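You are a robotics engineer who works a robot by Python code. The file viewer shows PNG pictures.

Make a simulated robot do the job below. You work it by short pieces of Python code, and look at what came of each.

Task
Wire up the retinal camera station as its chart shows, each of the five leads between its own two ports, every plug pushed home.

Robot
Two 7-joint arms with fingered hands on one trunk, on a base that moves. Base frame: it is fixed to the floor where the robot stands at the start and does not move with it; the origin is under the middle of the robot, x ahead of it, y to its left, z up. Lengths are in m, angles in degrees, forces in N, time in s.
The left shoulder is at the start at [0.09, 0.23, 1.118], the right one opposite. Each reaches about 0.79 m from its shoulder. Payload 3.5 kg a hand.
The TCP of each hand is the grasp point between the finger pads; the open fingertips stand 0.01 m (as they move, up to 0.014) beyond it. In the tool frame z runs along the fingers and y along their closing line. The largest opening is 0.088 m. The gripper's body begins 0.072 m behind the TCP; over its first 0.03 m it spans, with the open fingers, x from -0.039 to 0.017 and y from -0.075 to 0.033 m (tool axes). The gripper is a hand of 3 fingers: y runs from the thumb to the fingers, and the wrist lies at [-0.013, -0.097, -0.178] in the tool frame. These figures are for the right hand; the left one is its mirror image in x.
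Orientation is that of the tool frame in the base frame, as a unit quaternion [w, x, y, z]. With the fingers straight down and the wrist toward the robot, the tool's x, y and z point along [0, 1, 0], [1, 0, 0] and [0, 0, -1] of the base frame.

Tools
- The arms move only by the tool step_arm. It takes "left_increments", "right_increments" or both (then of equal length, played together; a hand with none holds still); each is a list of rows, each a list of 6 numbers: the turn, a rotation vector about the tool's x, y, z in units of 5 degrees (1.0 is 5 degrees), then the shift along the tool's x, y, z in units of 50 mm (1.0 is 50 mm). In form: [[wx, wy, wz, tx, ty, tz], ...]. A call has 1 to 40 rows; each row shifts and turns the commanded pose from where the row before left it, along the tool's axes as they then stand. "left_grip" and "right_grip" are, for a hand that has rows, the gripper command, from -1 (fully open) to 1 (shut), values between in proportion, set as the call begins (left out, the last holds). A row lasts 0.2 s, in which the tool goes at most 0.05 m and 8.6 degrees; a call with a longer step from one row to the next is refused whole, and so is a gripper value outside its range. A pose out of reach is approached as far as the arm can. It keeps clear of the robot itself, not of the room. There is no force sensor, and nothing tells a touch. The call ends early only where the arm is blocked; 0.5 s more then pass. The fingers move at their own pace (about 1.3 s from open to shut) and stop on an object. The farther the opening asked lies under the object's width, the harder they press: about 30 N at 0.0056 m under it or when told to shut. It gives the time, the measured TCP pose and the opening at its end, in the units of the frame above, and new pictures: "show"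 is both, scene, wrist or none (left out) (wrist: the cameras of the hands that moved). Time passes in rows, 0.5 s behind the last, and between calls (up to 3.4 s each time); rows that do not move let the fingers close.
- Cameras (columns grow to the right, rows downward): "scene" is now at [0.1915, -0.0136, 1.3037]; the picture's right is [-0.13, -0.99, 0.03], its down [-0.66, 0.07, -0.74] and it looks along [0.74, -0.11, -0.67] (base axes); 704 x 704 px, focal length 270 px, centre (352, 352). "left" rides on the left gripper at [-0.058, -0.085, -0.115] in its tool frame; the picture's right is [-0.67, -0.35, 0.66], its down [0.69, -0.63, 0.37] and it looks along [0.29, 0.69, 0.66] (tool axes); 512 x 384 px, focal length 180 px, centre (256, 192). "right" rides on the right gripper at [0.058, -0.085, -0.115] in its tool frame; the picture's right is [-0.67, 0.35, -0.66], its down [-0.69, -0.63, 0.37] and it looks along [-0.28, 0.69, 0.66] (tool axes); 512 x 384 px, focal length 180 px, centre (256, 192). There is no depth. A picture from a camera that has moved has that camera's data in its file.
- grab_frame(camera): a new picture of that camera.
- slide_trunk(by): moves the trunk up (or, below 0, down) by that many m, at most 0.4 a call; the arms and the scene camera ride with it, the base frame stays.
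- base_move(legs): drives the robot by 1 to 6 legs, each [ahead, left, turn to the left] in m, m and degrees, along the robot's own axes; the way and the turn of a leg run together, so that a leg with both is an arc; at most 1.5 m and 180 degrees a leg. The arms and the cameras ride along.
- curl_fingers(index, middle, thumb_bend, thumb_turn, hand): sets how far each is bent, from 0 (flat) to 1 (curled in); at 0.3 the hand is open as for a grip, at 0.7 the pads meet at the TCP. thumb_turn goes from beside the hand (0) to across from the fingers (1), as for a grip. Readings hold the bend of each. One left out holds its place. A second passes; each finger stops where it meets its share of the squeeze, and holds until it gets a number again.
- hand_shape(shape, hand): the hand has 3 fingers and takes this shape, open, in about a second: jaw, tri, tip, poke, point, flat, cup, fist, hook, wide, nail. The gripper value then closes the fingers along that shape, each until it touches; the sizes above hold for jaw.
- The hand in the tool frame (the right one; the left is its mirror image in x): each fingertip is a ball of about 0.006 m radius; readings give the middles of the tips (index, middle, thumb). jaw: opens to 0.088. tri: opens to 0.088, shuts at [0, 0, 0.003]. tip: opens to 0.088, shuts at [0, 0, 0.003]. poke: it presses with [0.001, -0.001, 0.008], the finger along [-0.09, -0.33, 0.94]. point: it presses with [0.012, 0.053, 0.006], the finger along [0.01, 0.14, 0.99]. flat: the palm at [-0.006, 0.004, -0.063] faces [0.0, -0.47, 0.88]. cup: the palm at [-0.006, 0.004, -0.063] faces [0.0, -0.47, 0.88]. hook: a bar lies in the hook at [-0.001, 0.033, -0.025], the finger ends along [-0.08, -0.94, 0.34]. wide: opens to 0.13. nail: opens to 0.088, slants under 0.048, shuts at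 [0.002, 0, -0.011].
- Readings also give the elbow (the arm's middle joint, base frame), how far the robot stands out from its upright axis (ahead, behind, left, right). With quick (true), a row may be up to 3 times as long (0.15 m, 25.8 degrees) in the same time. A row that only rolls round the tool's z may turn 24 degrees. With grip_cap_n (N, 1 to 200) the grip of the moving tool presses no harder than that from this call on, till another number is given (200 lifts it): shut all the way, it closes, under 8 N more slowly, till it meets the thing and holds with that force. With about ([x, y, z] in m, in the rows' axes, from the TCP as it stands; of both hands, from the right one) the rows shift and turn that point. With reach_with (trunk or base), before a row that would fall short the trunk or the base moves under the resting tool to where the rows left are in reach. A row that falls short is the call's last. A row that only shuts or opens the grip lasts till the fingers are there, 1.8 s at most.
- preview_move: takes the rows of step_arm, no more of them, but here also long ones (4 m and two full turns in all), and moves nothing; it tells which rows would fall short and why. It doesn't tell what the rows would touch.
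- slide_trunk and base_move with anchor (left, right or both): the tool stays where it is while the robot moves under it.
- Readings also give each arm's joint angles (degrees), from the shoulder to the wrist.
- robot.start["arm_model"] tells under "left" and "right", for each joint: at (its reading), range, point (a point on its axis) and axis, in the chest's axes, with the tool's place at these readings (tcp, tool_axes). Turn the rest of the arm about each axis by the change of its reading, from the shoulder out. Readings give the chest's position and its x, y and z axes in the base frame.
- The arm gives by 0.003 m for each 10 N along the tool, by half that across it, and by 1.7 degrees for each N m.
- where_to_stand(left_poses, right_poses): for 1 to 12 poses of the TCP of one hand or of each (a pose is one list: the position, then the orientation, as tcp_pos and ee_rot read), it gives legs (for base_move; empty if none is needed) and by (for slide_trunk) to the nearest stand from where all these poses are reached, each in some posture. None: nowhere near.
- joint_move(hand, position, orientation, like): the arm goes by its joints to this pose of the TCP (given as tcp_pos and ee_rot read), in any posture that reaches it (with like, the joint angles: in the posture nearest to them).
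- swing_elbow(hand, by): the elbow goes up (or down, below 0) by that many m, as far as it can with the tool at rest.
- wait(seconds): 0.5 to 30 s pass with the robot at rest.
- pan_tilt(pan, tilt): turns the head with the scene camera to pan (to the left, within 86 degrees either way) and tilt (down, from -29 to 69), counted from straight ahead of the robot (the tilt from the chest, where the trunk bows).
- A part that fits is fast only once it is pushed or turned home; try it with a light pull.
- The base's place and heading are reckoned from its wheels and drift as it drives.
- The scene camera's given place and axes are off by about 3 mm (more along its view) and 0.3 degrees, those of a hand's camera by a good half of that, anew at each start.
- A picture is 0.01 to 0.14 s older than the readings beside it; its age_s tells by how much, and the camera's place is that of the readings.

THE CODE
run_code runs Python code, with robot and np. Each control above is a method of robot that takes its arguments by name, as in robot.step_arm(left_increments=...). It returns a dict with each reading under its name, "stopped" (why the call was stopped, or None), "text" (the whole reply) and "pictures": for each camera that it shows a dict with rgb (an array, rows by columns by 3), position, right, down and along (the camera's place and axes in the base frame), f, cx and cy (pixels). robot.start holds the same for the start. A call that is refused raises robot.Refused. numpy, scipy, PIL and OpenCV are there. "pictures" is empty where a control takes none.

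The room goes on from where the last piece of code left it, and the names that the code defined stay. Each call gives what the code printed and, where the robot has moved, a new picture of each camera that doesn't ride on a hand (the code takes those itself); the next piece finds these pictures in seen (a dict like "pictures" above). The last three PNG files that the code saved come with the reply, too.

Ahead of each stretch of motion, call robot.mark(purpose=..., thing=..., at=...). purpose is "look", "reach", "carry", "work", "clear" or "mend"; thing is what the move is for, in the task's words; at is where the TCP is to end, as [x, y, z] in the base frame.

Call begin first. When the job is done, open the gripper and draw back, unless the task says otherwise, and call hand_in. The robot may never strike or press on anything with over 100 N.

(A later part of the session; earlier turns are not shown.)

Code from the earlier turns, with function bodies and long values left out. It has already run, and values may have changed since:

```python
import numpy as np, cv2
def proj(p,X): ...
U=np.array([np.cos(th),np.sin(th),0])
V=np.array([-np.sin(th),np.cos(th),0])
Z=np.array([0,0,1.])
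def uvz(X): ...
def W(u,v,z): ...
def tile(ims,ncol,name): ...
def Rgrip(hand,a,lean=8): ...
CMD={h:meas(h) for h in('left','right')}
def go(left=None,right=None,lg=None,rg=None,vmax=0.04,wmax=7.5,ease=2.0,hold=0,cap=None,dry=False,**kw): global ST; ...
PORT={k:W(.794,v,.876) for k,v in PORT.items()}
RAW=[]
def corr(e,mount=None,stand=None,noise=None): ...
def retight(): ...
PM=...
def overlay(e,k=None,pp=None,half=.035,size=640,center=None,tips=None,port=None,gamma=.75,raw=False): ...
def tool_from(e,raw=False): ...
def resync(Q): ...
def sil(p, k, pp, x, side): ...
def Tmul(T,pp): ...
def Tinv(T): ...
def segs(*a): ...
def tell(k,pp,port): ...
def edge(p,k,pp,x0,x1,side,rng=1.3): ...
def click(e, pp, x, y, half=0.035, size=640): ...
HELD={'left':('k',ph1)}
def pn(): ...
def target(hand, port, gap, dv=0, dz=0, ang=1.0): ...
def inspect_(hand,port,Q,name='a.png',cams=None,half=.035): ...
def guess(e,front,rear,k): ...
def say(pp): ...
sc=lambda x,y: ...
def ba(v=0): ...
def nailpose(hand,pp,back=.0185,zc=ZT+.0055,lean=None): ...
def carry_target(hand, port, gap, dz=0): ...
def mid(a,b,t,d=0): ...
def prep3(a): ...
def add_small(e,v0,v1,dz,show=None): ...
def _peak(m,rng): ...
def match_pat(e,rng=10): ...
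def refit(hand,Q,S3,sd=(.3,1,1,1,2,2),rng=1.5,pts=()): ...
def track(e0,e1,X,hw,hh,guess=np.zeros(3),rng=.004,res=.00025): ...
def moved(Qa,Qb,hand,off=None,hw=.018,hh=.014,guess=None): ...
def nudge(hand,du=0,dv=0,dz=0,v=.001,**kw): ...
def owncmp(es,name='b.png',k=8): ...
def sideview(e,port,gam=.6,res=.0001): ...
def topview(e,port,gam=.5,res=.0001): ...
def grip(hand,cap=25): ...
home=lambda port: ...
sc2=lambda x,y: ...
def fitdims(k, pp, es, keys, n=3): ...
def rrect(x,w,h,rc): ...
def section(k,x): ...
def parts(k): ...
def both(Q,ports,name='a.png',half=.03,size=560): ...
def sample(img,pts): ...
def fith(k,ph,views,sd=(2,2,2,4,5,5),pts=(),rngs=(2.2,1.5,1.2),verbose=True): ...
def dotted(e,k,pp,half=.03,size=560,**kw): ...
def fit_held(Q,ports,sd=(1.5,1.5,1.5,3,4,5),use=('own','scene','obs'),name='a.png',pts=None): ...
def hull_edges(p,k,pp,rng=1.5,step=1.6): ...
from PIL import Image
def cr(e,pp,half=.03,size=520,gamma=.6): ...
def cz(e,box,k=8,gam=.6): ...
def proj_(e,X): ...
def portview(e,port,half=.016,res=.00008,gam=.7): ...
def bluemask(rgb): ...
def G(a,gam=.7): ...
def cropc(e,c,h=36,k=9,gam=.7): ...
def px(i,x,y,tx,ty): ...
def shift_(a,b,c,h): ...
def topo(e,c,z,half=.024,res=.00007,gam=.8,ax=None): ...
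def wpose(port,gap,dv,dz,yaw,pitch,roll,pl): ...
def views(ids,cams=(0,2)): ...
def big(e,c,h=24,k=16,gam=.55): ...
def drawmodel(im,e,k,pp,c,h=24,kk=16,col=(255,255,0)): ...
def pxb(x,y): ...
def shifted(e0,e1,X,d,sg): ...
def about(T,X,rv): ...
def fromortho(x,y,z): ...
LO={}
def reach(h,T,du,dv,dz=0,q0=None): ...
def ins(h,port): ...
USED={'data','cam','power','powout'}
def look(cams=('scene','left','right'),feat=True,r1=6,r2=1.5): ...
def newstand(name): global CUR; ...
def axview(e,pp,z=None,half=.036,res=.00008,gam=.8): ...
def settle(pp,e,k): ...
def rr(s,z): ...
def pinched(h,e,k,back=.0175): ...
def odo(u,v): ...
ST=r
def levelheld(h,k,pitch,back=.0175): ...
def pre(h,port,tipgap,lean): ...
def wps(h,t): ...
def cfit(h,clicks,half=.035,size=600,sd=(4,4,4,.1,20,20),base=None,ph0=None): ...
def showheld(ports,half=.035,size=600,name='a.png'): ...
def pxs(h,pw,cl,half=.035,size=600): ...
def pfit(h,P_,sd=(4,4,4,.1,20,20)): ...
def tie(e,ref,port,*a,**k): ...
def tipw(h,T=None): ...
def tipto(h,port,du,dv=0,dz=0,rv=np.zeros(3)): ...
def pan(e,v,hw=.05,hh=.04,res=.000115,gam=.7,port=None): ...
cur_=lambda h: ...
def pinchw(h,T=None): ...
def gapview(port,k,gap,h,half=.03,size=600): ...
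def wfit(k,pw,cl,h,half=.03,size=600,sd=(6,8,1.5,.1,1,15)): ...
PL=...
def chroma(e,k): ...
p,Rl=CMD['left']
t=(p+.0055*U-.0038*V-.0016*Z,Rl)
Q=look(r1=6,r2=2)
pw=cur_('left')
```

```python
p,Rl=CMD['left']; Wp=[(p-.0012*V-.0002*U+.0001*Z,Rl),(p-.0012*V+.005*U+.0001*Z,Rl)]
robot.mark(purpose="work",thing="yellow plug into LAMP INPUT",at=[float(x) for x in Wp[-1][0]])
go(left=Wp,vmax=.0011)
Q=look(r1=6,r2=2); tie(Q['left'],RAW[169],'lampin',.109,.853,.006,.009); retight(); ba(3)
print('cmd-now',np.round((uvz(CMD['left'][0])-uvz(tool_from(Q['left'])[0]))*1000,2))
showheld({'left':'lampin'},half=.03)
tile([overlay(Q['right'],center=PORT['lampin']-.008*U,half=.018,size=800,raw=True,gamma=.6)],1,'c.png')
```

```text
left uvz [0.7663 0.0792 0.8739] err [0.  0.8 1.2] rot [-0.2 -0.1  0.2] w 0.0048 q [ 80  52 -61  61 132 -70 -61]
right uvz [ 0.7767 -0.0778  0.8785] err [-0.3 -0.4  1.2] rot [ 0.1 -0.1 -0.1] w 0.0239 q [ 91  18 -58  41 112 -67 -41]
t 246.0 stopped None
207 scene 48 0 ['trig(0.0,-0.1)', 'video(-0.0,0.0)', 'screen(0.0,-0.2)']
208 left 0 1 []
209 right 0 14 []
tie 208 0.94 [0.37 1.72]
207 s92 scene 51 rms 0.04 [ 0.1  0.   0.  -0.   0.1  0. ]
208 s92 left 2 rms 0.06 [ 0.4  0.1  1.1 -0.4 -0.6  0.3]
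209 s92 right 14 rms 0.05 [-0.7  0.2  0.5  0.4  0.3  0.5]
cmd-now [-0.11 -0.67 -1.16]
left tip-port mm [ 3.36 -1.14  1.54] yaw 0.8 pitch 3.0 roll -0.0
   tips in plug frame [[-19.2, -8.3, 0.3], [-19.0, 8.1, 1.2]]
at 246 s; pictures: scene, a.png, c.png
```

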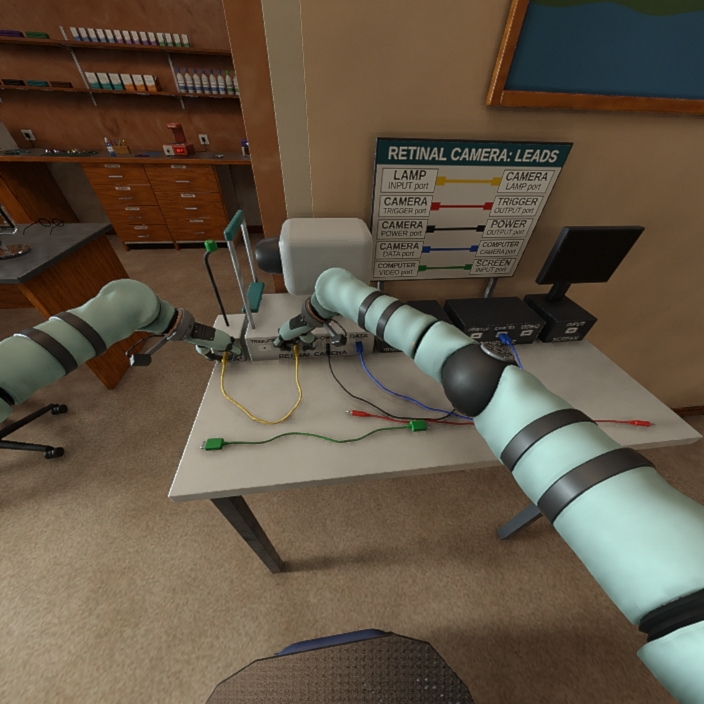

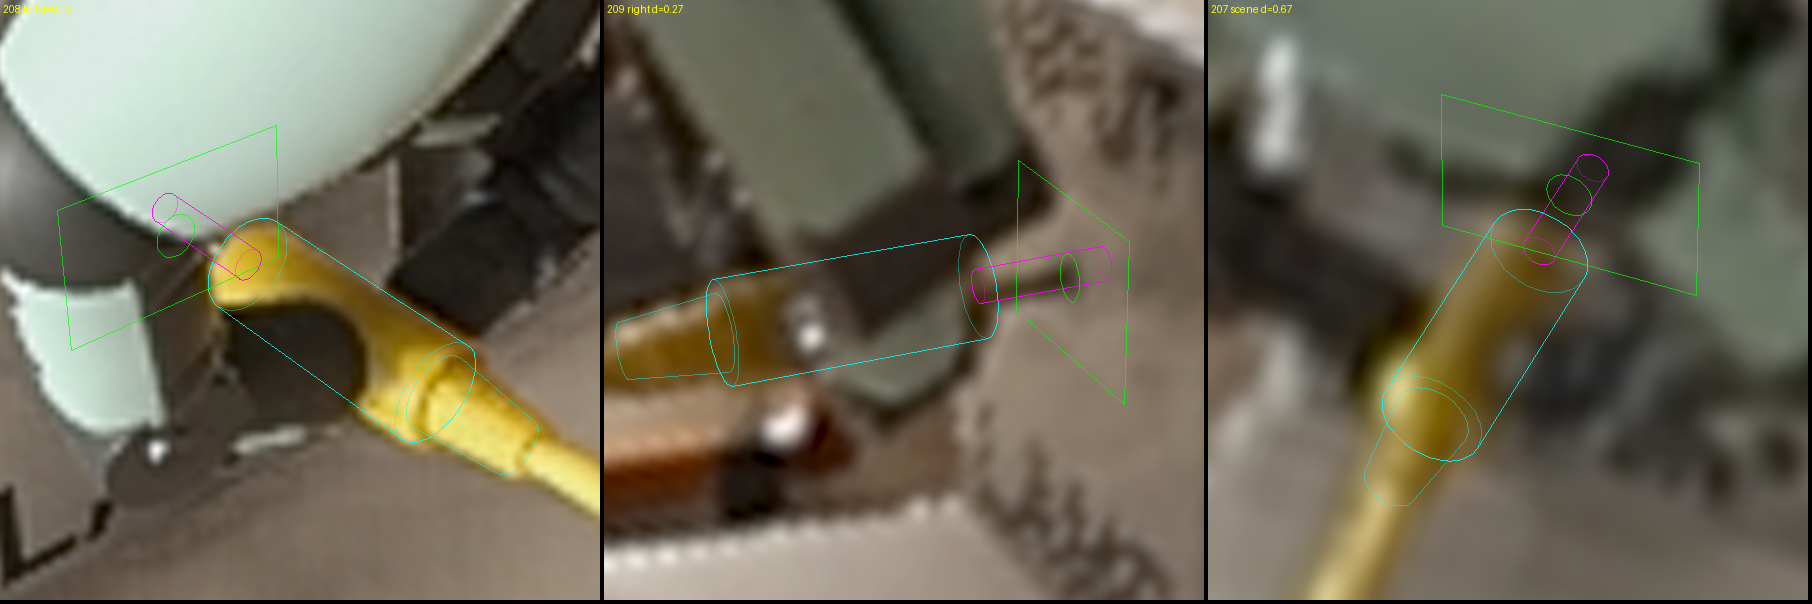

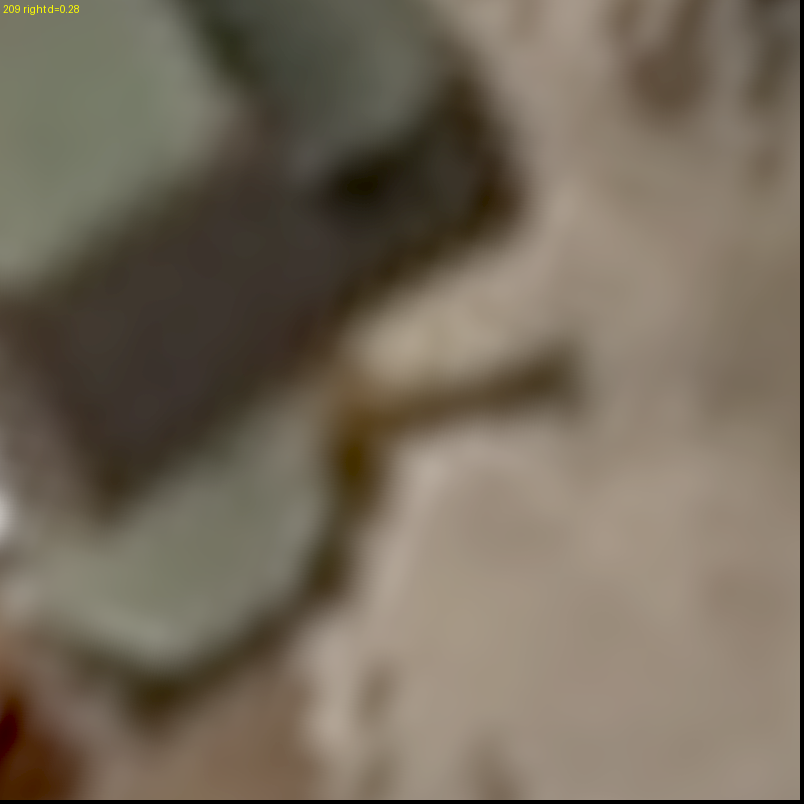

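```python
p,Rl=CMD['left']; Wp=[(p+.004*U+.0007*Z,Rl),(p+.0138*U+.0007*Z+.0004*V,Rl)]
robot.mark(purpose="work",thing="yellow plug into LAMP INPUT",at=[float(x) for x in Wp[-1][0]])
go(left=Wp,vmax=.0016,lg=1.0,cap=25,ease=1)
Q=look(r1=6,r2=2); tie(Q['left'],RAW[169],'lampin',.109,.853,.006,.009); retight(); ba(3)
print('cmd-now',np.round((uvz(CMD['left'][0])-uvz(tool_from(Q['left'])[0]))*1000,2))
tile(gapview('lampin','y',0,'left'),3,'a.png'); print(ST['left_fingertips'])
tile([axview(Q['left'],home('lampin'),half=.034)],1,'b.png')
```

```text
left uvz [0.779  0.0795 0.8744] err [-1.1  0.7  1. ] rot [-0.2 -0.1  0.2] w 0.0038 q [ 81  48 -60  55 133 -73 -63]
right uvz [ 0.7762 -0.0765  0.8774] err [-0.8  0.9  0.1] rot [ 0.1 -0.1 -0.1] w 0.0239 q [ 91  18 -58  40 112 -68 -41]
t 248.3 stopped None
210 scene 48 0 ['trig(-0.0,-0.1)', 'video(0.2,0.2)', 'screen(0.2,-0.1)']
211 left 0 1 []
212 right 0 14 []
tie 211 0.95 [-0.08  0.98]
210 s93 scene 51 rms 0.04 [-0.1  0.   0.  -0.1 -0.1 -0.1]
211 s93 left 2 rms 0.03 [ 0.3 -0.2  0.6 -0.1 -0.5 -0.1]
212 s93 right 14 rms 0.05 [-0.1 -0.3 -0.1  0.5  0.  -0.3]
cmd-now [ 1.69 -1.18 -0.41]
[[-0.0033, 0.0064, -0.0099], [0.0073, -0.0008, -0.0499], [-0.0053, -0.0097, -0.012]]
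at 248 s; pictures: scene, a.png, b.png
```

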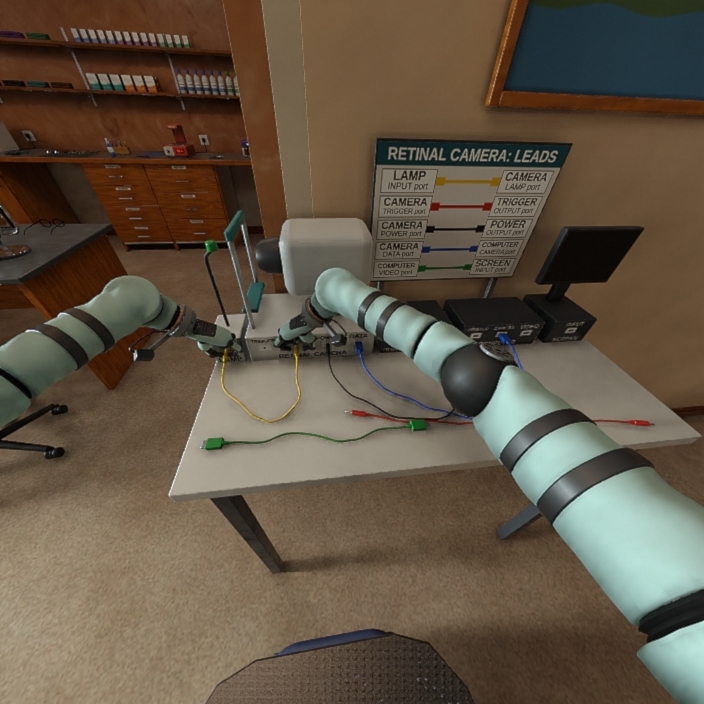

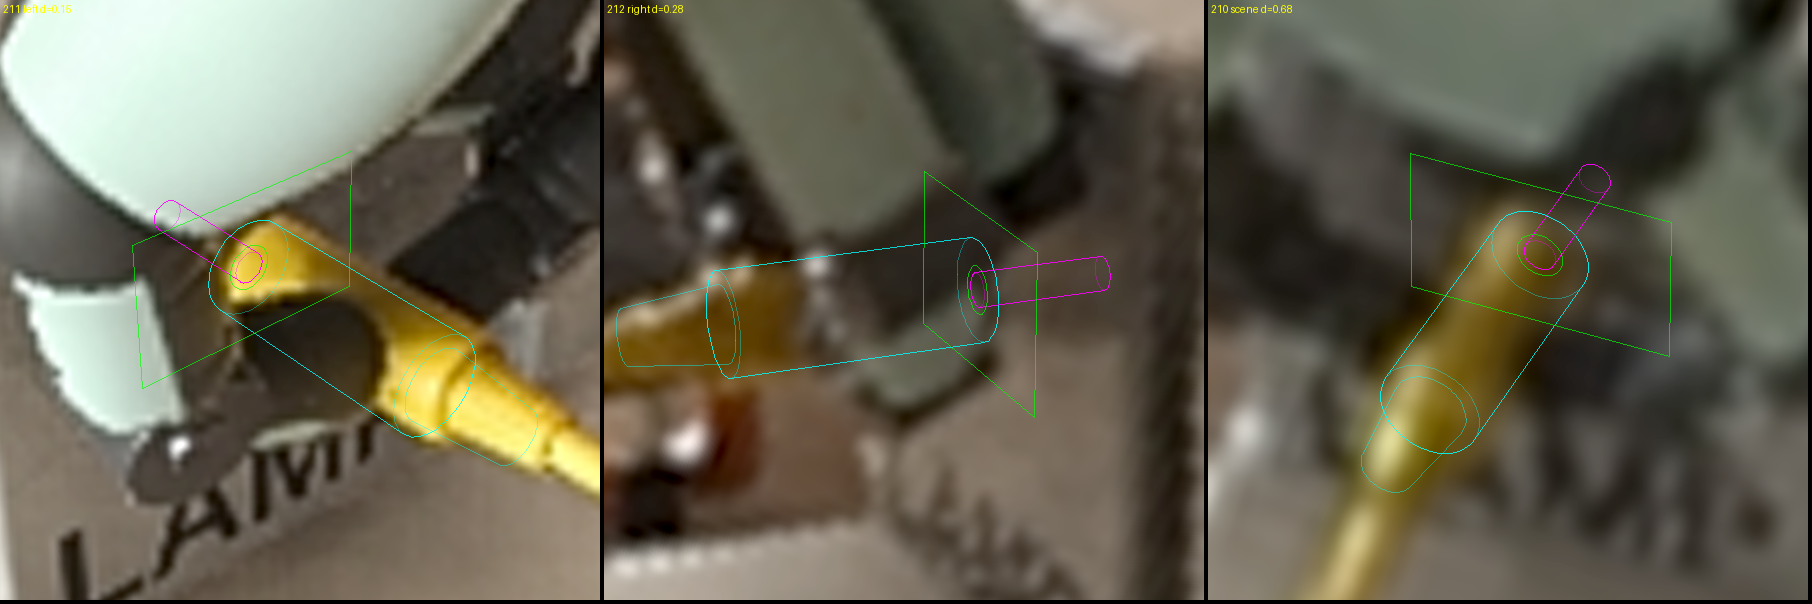

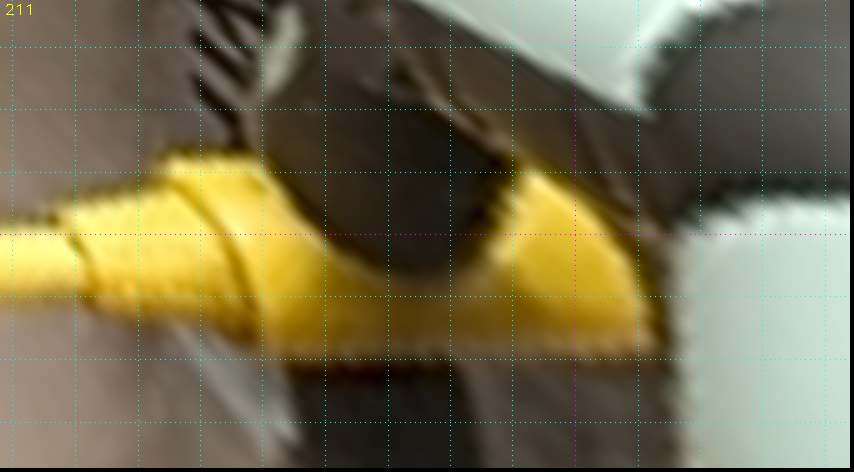

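```python
robot.mark(purpose="work",thing="yellow plug into LAMP INPUT",at=[float(x) for x in CMD['left'][0]+.003*U])
nudge('left',.003,dv=.0006,v=.0012)
Qc=Q
Q=look(r1=6,r2=2); tie(Q['left'],RAW[169],'lampin',.109,.853,.006,.009); retight(); ba(3)
print('cmd-now',np.round((uvz(CMD['left'][0])-uvz(tool_from(Q['left'])[0]))*1000,2))
tile(gapview('lampin','y',0,'left'),3,'a.png'); print(ST['left_fingertips'])
tile([axview(q_['left'],home('lampin'),half=.034) for q_ in (Qc,Q)],2,'b.png')
```

```text
left uvz [0.7798 0.0801 0.8738] err [-3.3  0.7  0.4] rot [-0.2 -0.2  0.1] w 0.004 q [ 82  48 -60  53 134 -73 -64]
right uvz [ 0.7744 -0.0782  0.8781] err [-2.5 -0.8  0.8] rot [ 0.1 -0.1 -0.1] w 0.0239 q [ 91  18 -58  40 112 -68 -41]
t 249.2 stopped None
213 scene 48 0 ['trig(-0.1,-0.0)', 'video(0.0,0.1)', 'screen(-0.2,-0.1)']
214 left 0 0 []
215 right 0 11 []
tie 214 0.95 [-0.37 -0.08]
213 s94 scene 51 rms 0.04 [ 0.   0.1  0.  -0.1  0.   0.1]
214 s94 left 1 rms 0.00 [-0.1 -0.2  0.  -0.1  0.  -0.1]
215 s94 right 11 rms 0.05 [ 0.1  0.3 -0.3  0.6 -0.2 -0.1]
cmd-now [ 1.91 -0.5   0.51]
[[-0.0033, 0.0064, -0.0099], [0.0073, -0.0008, -0.0499], [-0.0053, -0.0097, -0.012]]
at 249 s; pictures: scene, a.png, b.png
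```

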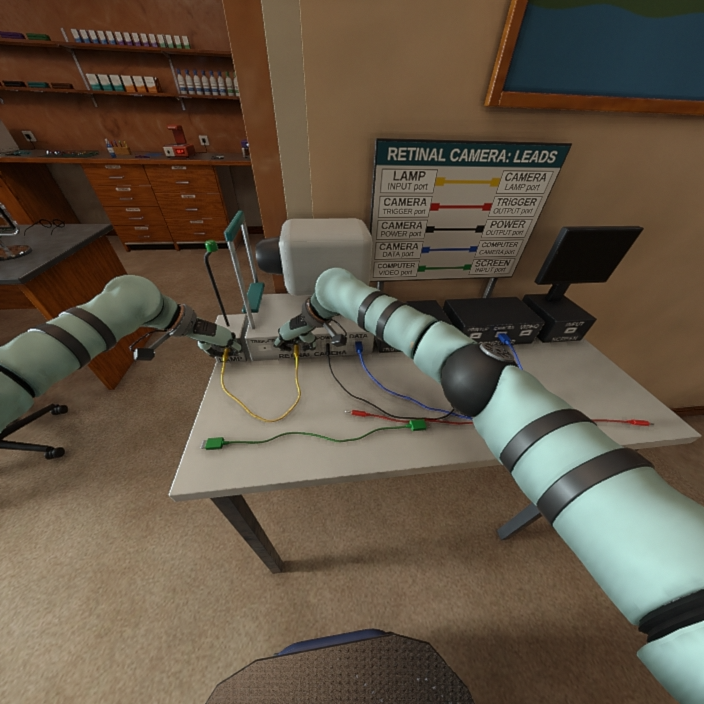

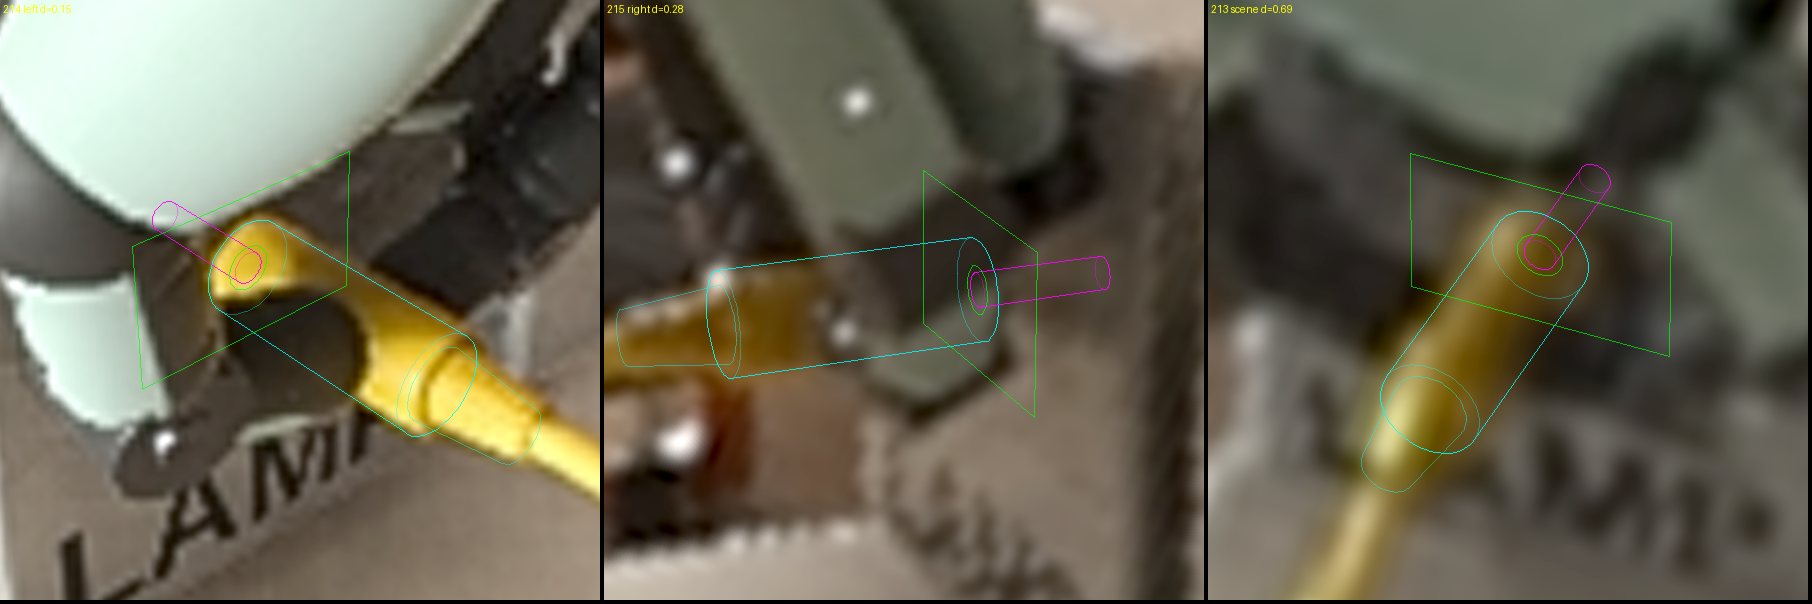

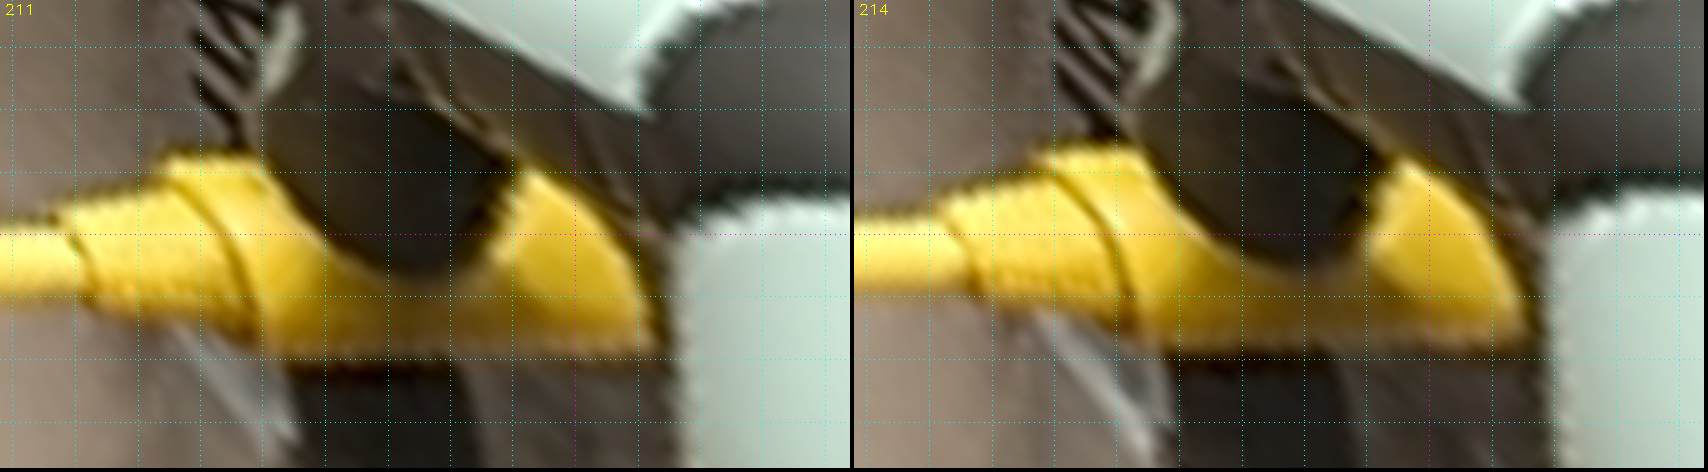

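```python
robot.mark(purpose="work",thing="yellow plug in LAMP INPUT: press home and light pull",at=[float(x) for x in CMD['left'][0]-.006*U])
nudge('left',.0015,v=.001)
Q1=look(('left',)); tie(Q1['left'],RAW[169],'lampin',.109,.853,.006,.009)
nudge('left',-.004,v=.002)
nudge('left',-.004,v=.0012,lg=1.0,cap=3)
Qc=Q
Q=look(r1=6,r2=2); tie(Q['left'],RAW[169],'lampin',.109,.853,.006,.009); retight(); ba(3)
print('cmd-now',np.round((uvz(CMD['left'][0])-uvz(tool_from(Q['left'])[0]))*1000,2))
tile(gapview('lampin','y',0,'left'),3,'a.png'); print(ST['left_fingertips'])
tile([axview(q_['left'],home('lampin'),half=.034) for q_ in (Qc,Q1,Q)],2,'b.png')
```

```text
left uvz [0.7802 0.08   0.8739] err [-4.4  0.6  0.5] rot [-0.  -0.2  0. ] w 0.0041 q [ 82  48 -60  53 134 -74 -64]
right uvz [ 0.774  -0.0781  0.8784] err [-3.  -0.7  1.1] rot [ 0.1 -0.2 -0.1] w 0.0239 q [ 91  18 -58  40 112 -68 -41]
t 249.9 stopped None
216 left 0 1 []
tie 216 0.95 [-0.37 -0.22]
left uvz [0.7797 0.0802 0.8739] err [-0.9  0.8  0.5] rot [-0.  -0.2  0.1] w 0.0041 q [ 81  48 -60  54 133 -73 -63]
right uvz [ 0.7764 -0.0771  0.8777] err [-0.6  0.3  0.4] rot [ 0.1 -0.1 -0.1] w 0.0239 q [ 91  18 -58  40 112 -67 -41]
t 250.8 stopped None
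left uvz [0.778  0.0799 0.874 ] err [1.4 0.5 0.6] rot [-0.1 -0.1  0.2] w 0.0054 q [ 81  49 -60  56 133 -72 -62]
right uvz [ 0.7768 -0.0767  0.8774] err [-0.2  0.7  0.1] rot [ 0.1 -0.1 -0.1] w 0.0239 q [ 91  18 -58  41 112 -67 -41]
t 252.0 stopped None
217 scene 48 0 ['trig(0.1,-0.0)', 'video(0.0,0.1)', 'screen(-0.1,-0.1)']
218 left 0 0 []
219 right 0 14 []
tie 218 0.95 [0.68 0.52]
217 s97 scene 51 rms 0.03 [ 0.  -0.1  0.   0.  -0.   0. ]
218 s97 left 1 rms 0.01 [ 0.3  0.3  0.2  0.1 -0.2  0.2]
219 s97 right 14 rms 0.05 [-0.   0.7 -0.9  0.1  0.2  0.2]
cmd-now [-1.98 -1.03 -0.06]
[[-0.0035, 0.0086, -0.0105], [0.0075, -0.0025, -0.0465], [-0.0028, -0.0102, -0.0112]]
at 252 s; pictures: scene, a.png, b.png
```

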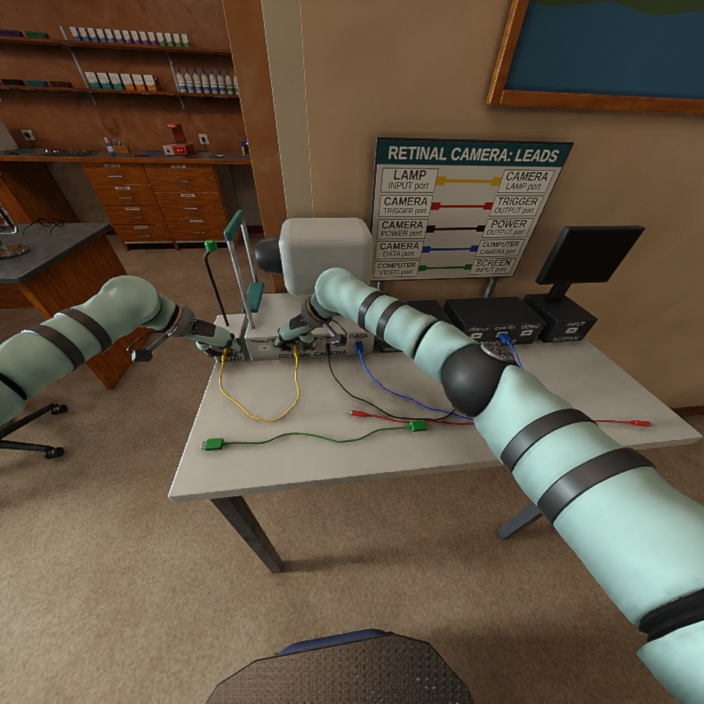

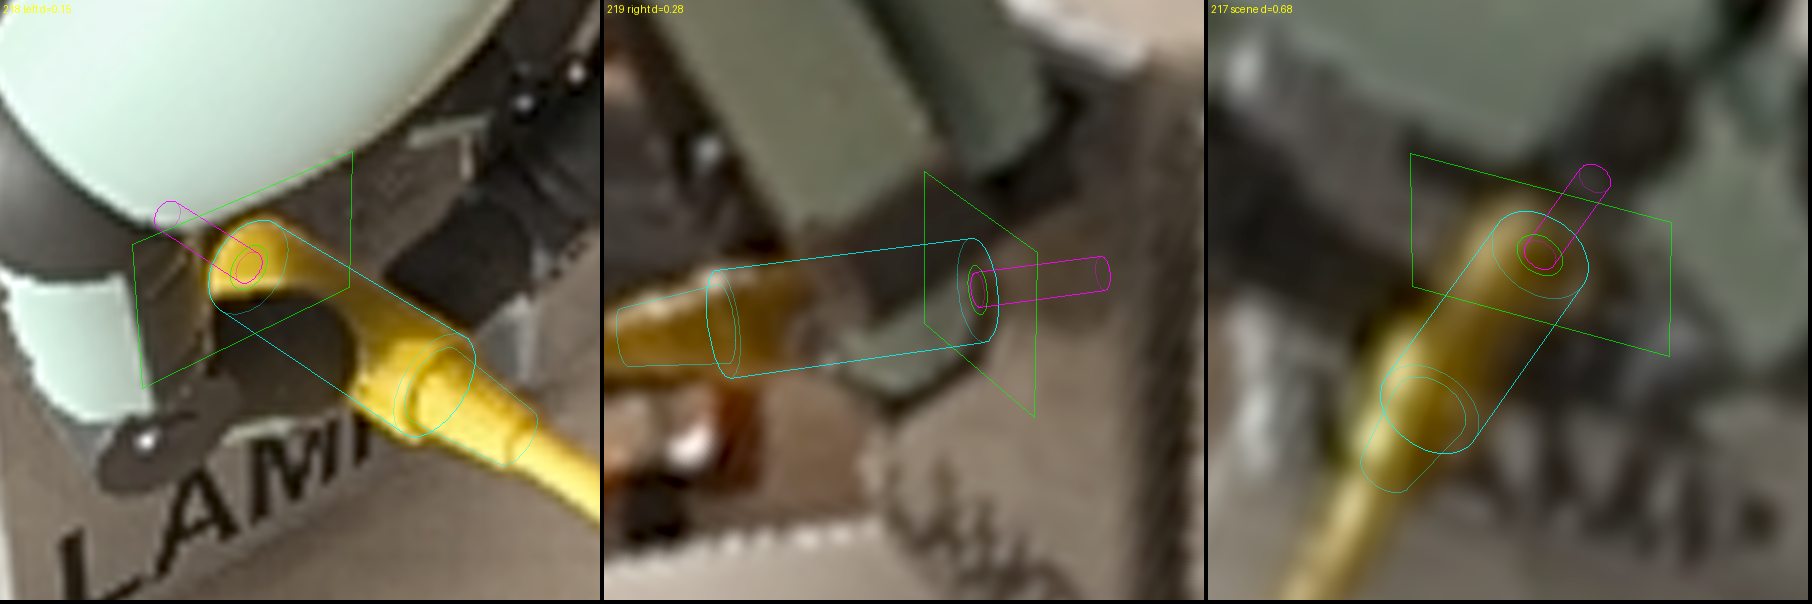

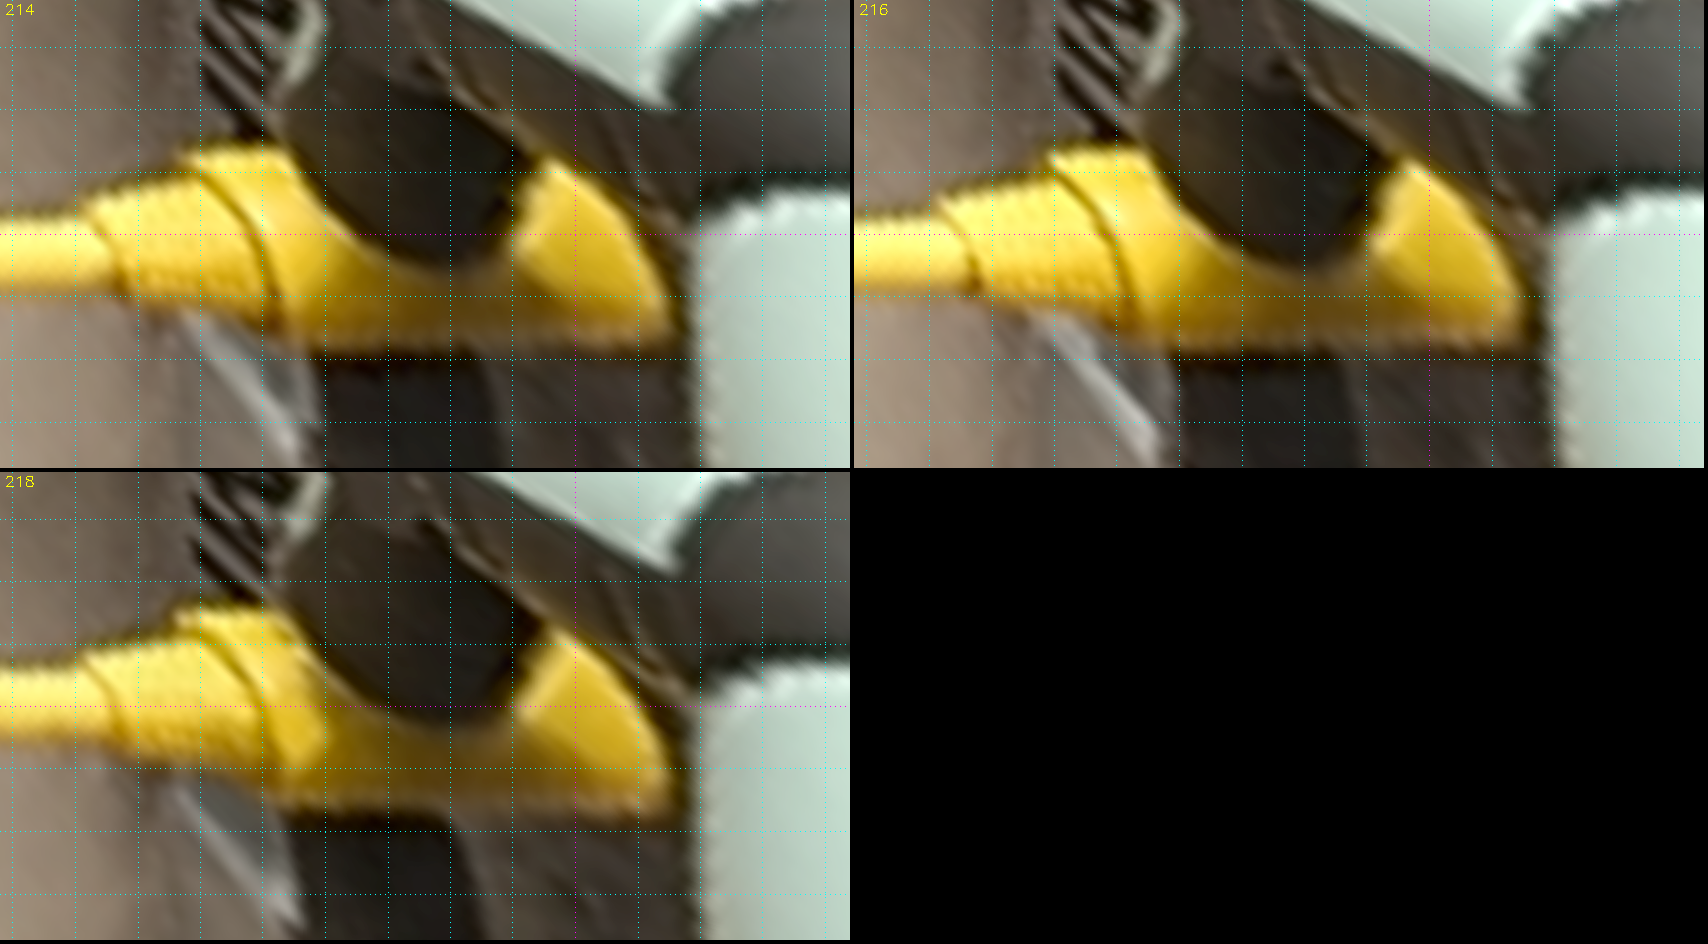

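```python
print(PM)
print(LO)
print(HELD)
print(USED)
print({h:(uvz(CMD[h][0])) for h in CMD})
```

```text
{'k': {'kind': 'cyl', 'L': 0.027, 'r': 0.0051, 'pl': 0.009, 'pr': 0.0025, 'sr': 0.0037, 'sr2': 0.0025, 'cr': 0.0015}, 'r': {'kind': 'cyl', 'L': 0.027, 'r': 0.005, 'pl': 0.014, 'pr': 0.00175, 'sr': 0.0037, 'sr2': 0.0025, 'cr': 0.0018}, 'y': {'kind': 'cyl', 'L': 0.027, 'r': 0.0053, 'pl': 0.014, 'pr': 0.00175, 'sr': 0.0039, 'sr2': 0.0028, 'cr': 0.0018}, 'b': {'kind': 'box', 'L': 0.027, 'w': np.float64(0.016894540482715534), 'h': np.float64(0.00940746005354425), 'pl': 0.0094, 'pw': 0.0115, 'ph': 0.0043, 'sr': 0.0038, 'sr2': 0.0028, 'cr': 0.002}, 'g': {'kind': 'box', 'L': 0.027, 'w': 0.02, 'h': 0.01, 'pl': 0.009, 'pw': 0.014, 'ph': 0.0045}}
{'yL': (array([ 0.561 , -0.1452,  0.8452]), array([[-0.2137, -0.9769,  0.    ],
       [ 0.9769, -0.2137,  0.    ],
       [ 0.    ,  0.    ,  1.    ]])), 'yR': (array([ 0.6364, -0.5774,  0.8453]), array([[ 0.1865,  0.9824,  0.    ],
       [-0.9824,  0.1865,  0.    ],
       [ 0.    ,  0.    ,  1.    ]])), 'rL': (array([ 0.6338, -0.0998,  0.845 ]), array([[ 0.1104, -0.9939,  0.    ],
       [ 0.9939,  0.1104,  0.    ],
       [ 0.    ,  0.    ,  1.    ]])), 'rR': (array([ 0.6251, -0.7087,  0.845 ]), array([[ 0.015 ,  0.9999,  0.    ],
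       [-0.9999,  0.015 ,  0.    ],
       [ 0.    ,  0.    ,  1.    ]])), 'gR': (array([ 0.6082, -0.2471,  0.845 ]), array([[ 0.1137,  0.9935,  0.    ],
       [-0.9935,  0.1137,  0.    ],
       [ 0.    ,  0.    ,  1.    ]]))}
{'left': ('y', (array([ 0.015 , -0.0022, -0.0047]), array([[ 0.9658, -0.0159,  0.2587],
       [-0.0167, -0.9999,  0.001 ],
       [ 0.2586, -0.0053, -0.966 ]])))}
{'power', 'powout', 'lamp', 'data', 'cam'}
{'left': array([0.7766, 0.0794, 0.8734]), 'right': array([ 0.777 , -0.0774,  0.8773])}
at 252 s; pictures: none, as the robot has not moved
```

```python
import inspect
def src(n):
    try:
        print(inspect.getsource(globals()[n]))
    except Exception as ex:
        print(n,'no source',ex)
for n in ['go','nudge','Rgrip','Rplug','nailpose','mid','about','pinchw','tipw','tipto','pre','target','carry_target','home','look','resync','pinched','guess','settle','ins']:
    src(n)
```

```text
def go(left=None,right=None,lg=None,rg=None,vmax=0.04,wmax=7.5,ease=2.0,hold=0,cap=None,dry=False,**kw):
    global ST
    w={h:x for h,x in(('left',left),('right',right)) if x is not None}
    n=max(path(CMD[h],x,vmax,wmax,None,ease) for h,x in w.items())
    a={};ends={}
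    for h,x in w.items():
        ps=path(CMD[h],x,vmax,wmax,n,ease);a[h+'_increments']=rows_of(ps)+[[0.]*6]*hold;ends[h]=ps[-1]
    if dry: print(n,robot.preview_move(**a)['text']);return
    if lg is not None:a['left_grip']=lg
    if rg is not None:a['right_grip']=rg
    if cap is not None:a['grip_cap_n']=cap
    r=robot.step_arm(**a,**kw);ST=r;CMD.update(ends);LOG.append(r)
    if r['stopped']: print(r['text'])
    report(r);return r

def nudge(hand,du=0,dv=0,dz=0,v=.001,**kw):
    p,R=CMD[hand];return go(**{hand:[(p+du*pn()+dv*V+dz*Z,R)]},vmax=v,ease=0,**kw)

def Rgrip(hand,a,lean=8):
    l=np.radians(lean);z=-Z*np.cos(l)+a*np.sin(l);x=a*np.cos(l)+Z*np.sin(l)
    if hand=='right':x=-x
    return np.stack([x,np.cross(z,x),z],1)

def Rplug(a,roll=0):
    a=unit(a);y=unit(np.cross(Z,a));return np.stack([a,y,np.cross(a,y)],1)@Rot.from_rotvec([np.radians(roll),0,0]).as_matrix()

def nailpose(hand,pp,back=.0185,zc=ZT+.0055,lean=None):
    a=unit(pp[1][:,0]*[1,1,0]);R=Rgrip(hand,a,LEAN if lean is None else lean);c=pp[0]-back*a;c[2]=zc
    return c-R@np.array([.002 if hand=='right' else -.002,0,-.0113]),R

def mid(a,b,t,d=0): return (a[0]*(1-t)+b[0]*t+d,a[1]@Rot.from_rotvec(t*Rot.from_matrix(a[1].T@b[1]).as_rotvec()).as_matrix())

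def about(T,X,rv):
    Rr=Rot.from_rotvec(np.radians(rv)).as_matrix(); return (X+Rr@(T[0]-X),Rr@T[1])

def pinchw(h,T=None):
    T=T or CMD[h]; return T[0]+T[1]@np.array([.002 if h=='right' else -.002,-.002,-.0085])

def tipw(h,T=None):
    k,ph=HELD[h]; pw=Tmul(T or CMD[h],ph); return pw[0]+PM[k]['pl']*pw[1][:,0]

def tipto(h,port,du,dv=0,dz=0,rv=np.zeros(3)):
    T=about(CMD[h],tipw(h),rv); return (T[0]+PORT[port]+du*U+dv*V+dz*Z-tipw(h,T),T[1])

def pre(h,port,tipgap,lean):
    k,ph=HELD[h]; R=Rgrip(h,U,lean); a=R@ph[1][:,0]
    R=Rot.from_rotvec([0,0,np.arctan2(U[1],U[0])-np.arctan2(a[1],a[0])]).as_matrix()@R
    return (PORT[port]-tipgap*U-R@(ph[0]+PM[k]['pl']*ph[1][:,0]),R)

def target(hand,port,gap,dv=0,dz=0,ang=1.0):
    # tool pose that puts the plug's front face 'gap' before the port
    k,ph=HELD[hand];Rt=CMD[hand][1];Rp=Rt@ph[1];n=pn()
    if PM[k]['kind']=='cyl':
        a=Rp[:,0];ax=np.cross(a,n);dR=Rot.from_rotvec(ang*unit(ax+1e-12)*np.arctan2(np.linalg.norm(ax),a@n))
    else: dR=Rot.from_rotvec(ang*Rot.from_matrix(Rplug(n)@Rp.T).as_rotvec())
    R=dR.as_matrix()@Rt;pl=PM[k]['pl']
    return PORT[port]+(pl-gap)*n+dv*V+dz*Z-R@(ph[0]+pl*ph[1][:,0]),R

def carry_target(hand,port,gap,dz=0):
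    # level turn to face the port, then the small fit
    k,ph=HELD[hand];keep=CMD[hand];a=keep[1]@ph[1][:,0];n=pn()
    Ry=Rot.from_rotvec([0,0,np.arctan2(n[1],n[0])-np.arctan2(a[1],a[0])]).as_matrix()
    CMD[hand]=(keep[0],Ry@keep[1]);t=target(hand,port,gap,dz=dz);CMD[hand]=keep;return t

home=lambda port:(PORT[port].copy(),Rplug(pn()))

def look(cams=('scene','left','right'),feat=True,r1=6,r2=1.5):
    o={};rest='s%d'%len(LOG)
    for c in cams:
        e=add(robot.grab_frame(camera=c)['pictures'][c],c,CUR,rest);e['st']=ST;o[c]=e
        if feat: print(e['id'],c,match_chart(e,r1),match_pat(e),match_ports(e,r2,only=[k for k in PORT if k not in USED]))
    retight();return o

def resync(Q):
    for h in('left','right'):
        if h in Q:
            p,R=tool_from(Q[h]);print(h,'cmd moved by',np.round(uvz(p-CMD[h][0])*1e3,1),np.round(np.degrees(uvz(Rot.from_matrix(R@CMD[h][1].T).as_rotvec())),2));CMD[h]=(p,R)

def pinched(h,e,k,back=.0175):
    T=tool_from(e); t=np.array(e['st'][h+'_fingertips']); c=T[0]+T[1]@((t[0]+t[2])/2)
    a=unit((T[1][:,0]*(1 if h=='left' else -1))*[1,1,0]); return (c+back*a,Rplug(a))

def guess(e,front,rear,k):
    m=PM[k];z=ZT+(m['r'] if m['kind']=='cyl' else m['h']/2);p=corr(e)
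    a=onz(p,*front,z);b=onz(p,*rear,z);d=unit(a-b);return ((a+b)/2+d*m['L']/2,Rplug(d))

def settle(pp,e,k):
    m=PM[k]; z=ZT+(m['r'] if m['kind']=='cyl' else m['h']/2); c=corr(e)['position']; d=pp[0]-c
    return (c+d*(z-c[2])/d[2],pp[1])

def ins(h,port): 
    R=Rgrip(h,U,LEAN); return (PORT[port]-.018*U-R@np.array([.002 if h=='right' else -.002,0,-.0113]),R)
at 252 s; pictures: none, as the robot has not moved
```

```python
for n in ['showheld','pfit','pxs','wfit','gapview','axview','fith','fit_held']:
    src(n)
Q=look(); resync(Q)
tile([G(Q['scene']['raw']['rgb']).resize((1408,1408),Image.BICUBIC).crop((0,400,1408,1200))],1,'a.png')
```

```text
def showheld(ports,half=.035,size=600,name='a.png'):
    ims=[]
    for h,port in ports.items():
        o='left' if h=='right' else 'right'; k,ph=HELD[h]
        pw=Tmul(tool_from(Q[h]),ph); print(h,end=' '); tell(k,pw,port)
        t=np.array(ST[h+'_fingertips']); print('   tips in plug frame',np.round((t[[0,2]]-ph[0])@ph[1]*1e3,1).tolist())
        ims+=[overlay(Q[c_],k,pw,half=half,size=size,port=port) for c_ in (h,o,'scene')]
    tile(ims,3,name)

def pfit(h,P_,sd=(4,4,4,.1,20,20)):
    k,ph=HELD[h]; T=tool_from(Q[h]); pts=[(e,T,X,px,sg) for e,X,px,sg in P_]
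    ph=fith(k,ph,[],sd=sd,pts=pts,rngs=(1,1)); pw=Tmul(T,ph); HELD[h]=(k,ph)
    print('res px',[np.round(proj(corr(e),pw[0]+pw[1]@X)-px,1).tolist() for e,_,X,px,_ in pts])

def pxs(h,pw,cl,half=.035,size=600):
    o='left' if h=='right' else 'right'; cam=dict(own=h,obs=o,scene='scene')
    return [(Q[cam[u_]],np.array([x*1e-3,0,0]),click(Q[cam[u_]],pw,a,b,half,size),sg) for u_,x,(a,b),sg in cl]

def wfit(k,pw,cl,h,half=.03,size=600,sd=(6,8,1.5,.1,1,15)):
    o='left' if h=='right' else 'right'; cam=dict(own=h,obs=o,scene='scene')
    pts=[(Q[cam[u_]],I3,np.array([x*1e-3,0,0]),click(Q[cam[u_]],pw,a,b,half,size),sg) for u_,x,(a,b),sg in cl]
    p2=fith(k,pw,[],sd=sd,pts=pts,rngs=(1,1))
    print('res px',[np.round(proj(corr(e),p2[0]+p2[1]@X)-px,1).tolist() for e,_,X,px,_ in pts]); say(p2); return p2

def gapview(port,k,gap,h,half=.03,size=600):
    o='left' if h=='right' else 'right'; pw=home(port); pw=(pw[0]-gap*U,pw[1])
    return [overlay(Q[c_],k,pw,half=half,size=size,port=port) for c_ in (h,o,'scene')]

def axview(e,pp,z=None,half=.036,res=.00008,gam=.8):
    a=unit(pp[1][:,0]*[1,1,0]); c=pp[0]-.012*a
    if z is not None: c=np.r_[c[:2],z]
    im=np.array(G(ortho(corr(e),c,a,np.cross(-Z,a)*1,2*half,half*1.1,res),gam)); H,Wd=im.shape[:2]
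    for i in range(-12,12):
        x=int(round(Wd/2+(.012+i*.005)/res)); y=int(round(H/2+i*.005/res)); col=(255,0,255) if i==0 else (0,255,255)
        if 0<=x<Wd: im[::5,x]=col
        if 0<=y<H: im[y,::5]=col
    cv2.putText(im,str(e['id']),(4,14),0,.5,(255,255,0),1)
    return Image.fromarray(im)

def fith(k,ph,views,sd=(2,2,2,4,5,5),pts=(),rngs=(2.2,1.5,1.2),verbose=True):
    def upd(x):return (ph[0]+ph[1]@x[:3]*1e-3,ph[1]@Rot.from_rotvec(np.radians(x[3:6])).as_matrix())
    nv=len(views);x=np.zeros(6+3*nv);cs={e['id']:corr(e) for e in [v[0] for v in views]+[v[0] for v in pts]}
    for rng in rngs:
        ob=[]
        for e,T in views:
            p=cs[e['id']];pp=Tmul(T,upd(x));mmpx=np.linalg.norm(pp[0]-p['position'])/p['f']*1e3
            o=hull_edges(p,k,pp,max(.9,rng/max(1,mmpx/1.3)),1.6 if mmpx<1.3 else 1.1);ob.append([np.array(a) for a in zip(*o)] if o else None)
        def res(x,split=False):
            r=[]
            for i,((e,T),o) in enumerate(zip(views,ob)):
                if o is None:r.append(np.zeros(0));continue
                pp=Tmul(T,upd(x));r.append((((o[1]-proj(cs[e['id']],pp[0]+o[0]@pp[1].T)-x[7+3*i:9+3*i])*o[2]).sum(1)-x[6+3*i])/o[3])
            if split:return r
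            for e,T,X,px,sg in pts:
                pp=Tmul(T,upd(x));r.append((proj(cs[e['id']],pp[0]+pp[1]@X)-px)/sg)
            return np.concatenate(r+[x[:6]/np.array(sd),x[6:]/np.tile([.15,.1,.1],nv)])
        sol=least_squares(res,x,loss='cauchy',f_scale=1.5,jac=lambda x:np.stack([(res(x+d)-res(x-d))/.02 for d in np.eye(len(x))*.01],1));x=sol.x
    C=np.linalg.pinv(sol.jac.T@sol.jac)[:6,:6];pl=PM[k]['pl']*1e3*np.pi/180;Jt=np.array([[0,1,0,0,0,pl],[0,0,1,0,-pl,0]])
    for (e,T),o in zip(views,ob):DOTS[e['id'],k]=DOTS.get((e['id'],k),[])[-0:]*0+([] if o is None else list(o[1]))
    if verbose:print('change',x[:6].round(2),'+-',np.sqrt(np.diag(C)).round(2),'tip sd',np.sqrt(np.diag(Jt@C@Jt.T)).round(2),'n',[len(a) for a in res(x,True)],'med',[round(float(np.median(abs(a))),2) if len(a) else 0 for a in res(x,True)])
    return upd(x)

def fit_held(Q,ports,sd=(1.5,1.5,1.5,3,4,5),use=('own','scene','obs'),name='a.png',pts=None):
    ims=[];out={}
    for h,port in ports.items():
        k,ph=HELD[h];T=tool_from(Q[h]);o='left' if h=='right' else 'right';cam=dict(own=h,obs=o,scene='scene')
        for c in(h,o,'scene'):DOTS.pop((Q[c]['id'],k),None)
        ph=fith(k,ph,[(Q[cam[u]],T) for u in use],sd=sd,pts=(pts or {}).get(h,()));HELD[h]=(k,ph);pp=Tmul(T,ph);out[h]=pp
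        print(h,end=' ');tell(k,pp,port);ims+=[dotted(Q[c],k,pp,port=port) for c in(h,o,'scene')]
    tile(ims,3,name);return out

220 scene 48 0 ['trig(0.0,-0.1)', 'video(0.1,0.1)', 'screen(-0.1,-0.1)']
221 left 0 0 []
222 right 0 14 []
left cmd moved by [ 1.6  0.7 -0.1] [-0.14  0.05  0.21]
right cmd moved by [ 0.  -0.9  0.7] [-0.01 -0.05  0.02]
at 252 s; pictures: a.png
```

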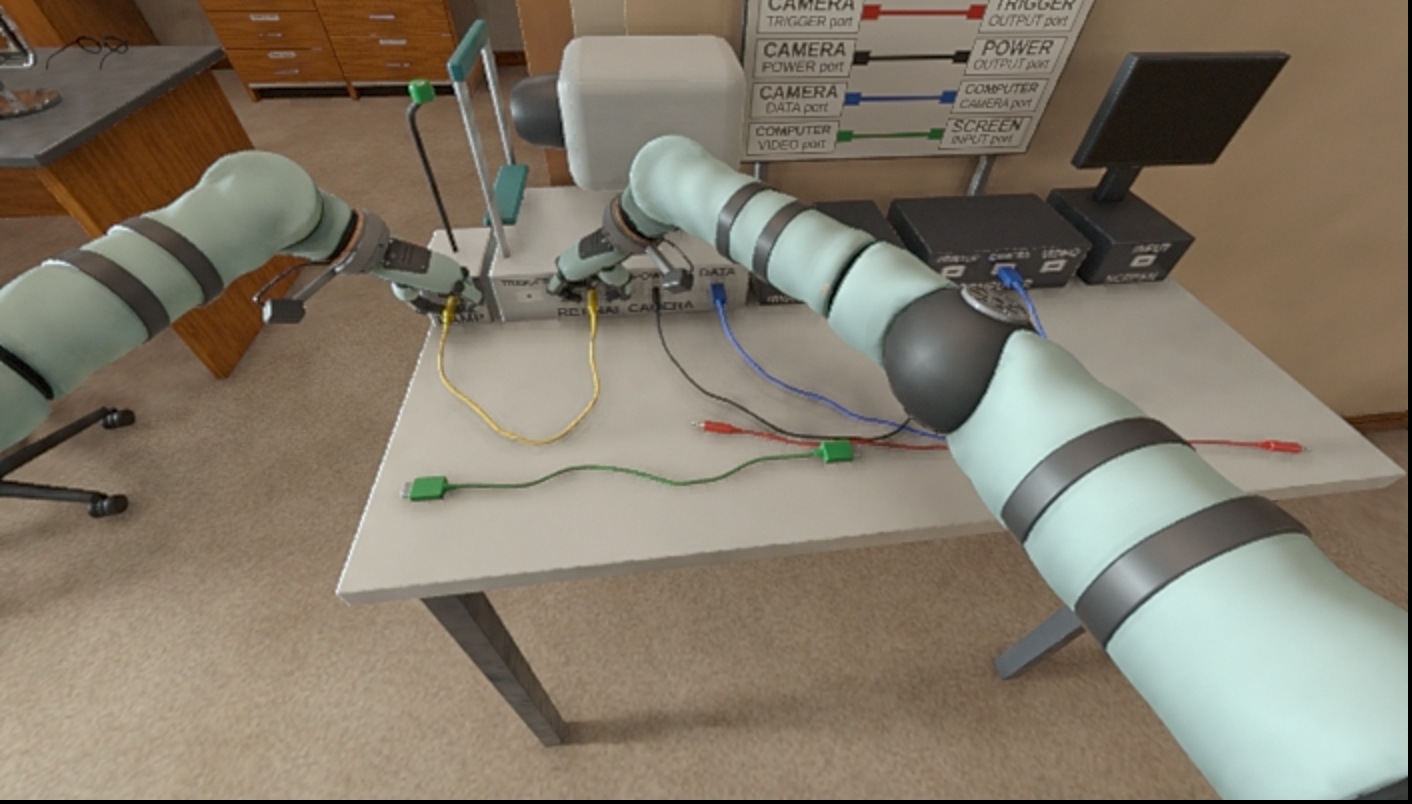

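```python
USED.add('lampin'); HELD.clear()
e=Q['scene']
pr=LO['rL']; say(pr)
Tp=nailpose('left',pr,back=.018,zc=.8445,lean=19)
hov=(Tp[0]+.045*Z,Tp[1])
pl,Rl=CMD['left']; prr,Rr_=CMD['right']
upL=(pl+.045*Z-.025*U,Rl); upR=(prr+.045*Z-.025*U,Rr_)
asideR=(W(.72,-.41,.945),Rgrip('right',U,15))
midL=mid(upL,hov,.5,.03*Z)
go(left=[upL,midL,hov],right=[upR,mid(upR,asideR,.6,.01*Z),asideR],dry=True)
print(reach('left',Tp,0,0))
tile([overlay(e,'r',pr,half=.06,size=700),axview(e,pr)],2,'a.png')
```

```text
front [ 0.6147 -0.1839  0.845 ] heading 76.0 pitch 0.0 roll 0.0
14 every row is in reach
left fingertips at the last pose, as now bent (base frame): [[0.641, -0.118, 0.889], [0.63, -0.12, 0.927], [0.622, -0.117, 0.89]]
right fingertips at the last pose, as now bent (base frame): [[0.762, -0.292, 0.951], [0.766, -0.312, 0.982], [0.768, -0.327, 0.953]]
m3 ez1.00 [49, 67, -51, 141, 64, -112, 93]
at 252 s; pictures: scene, a.png
```

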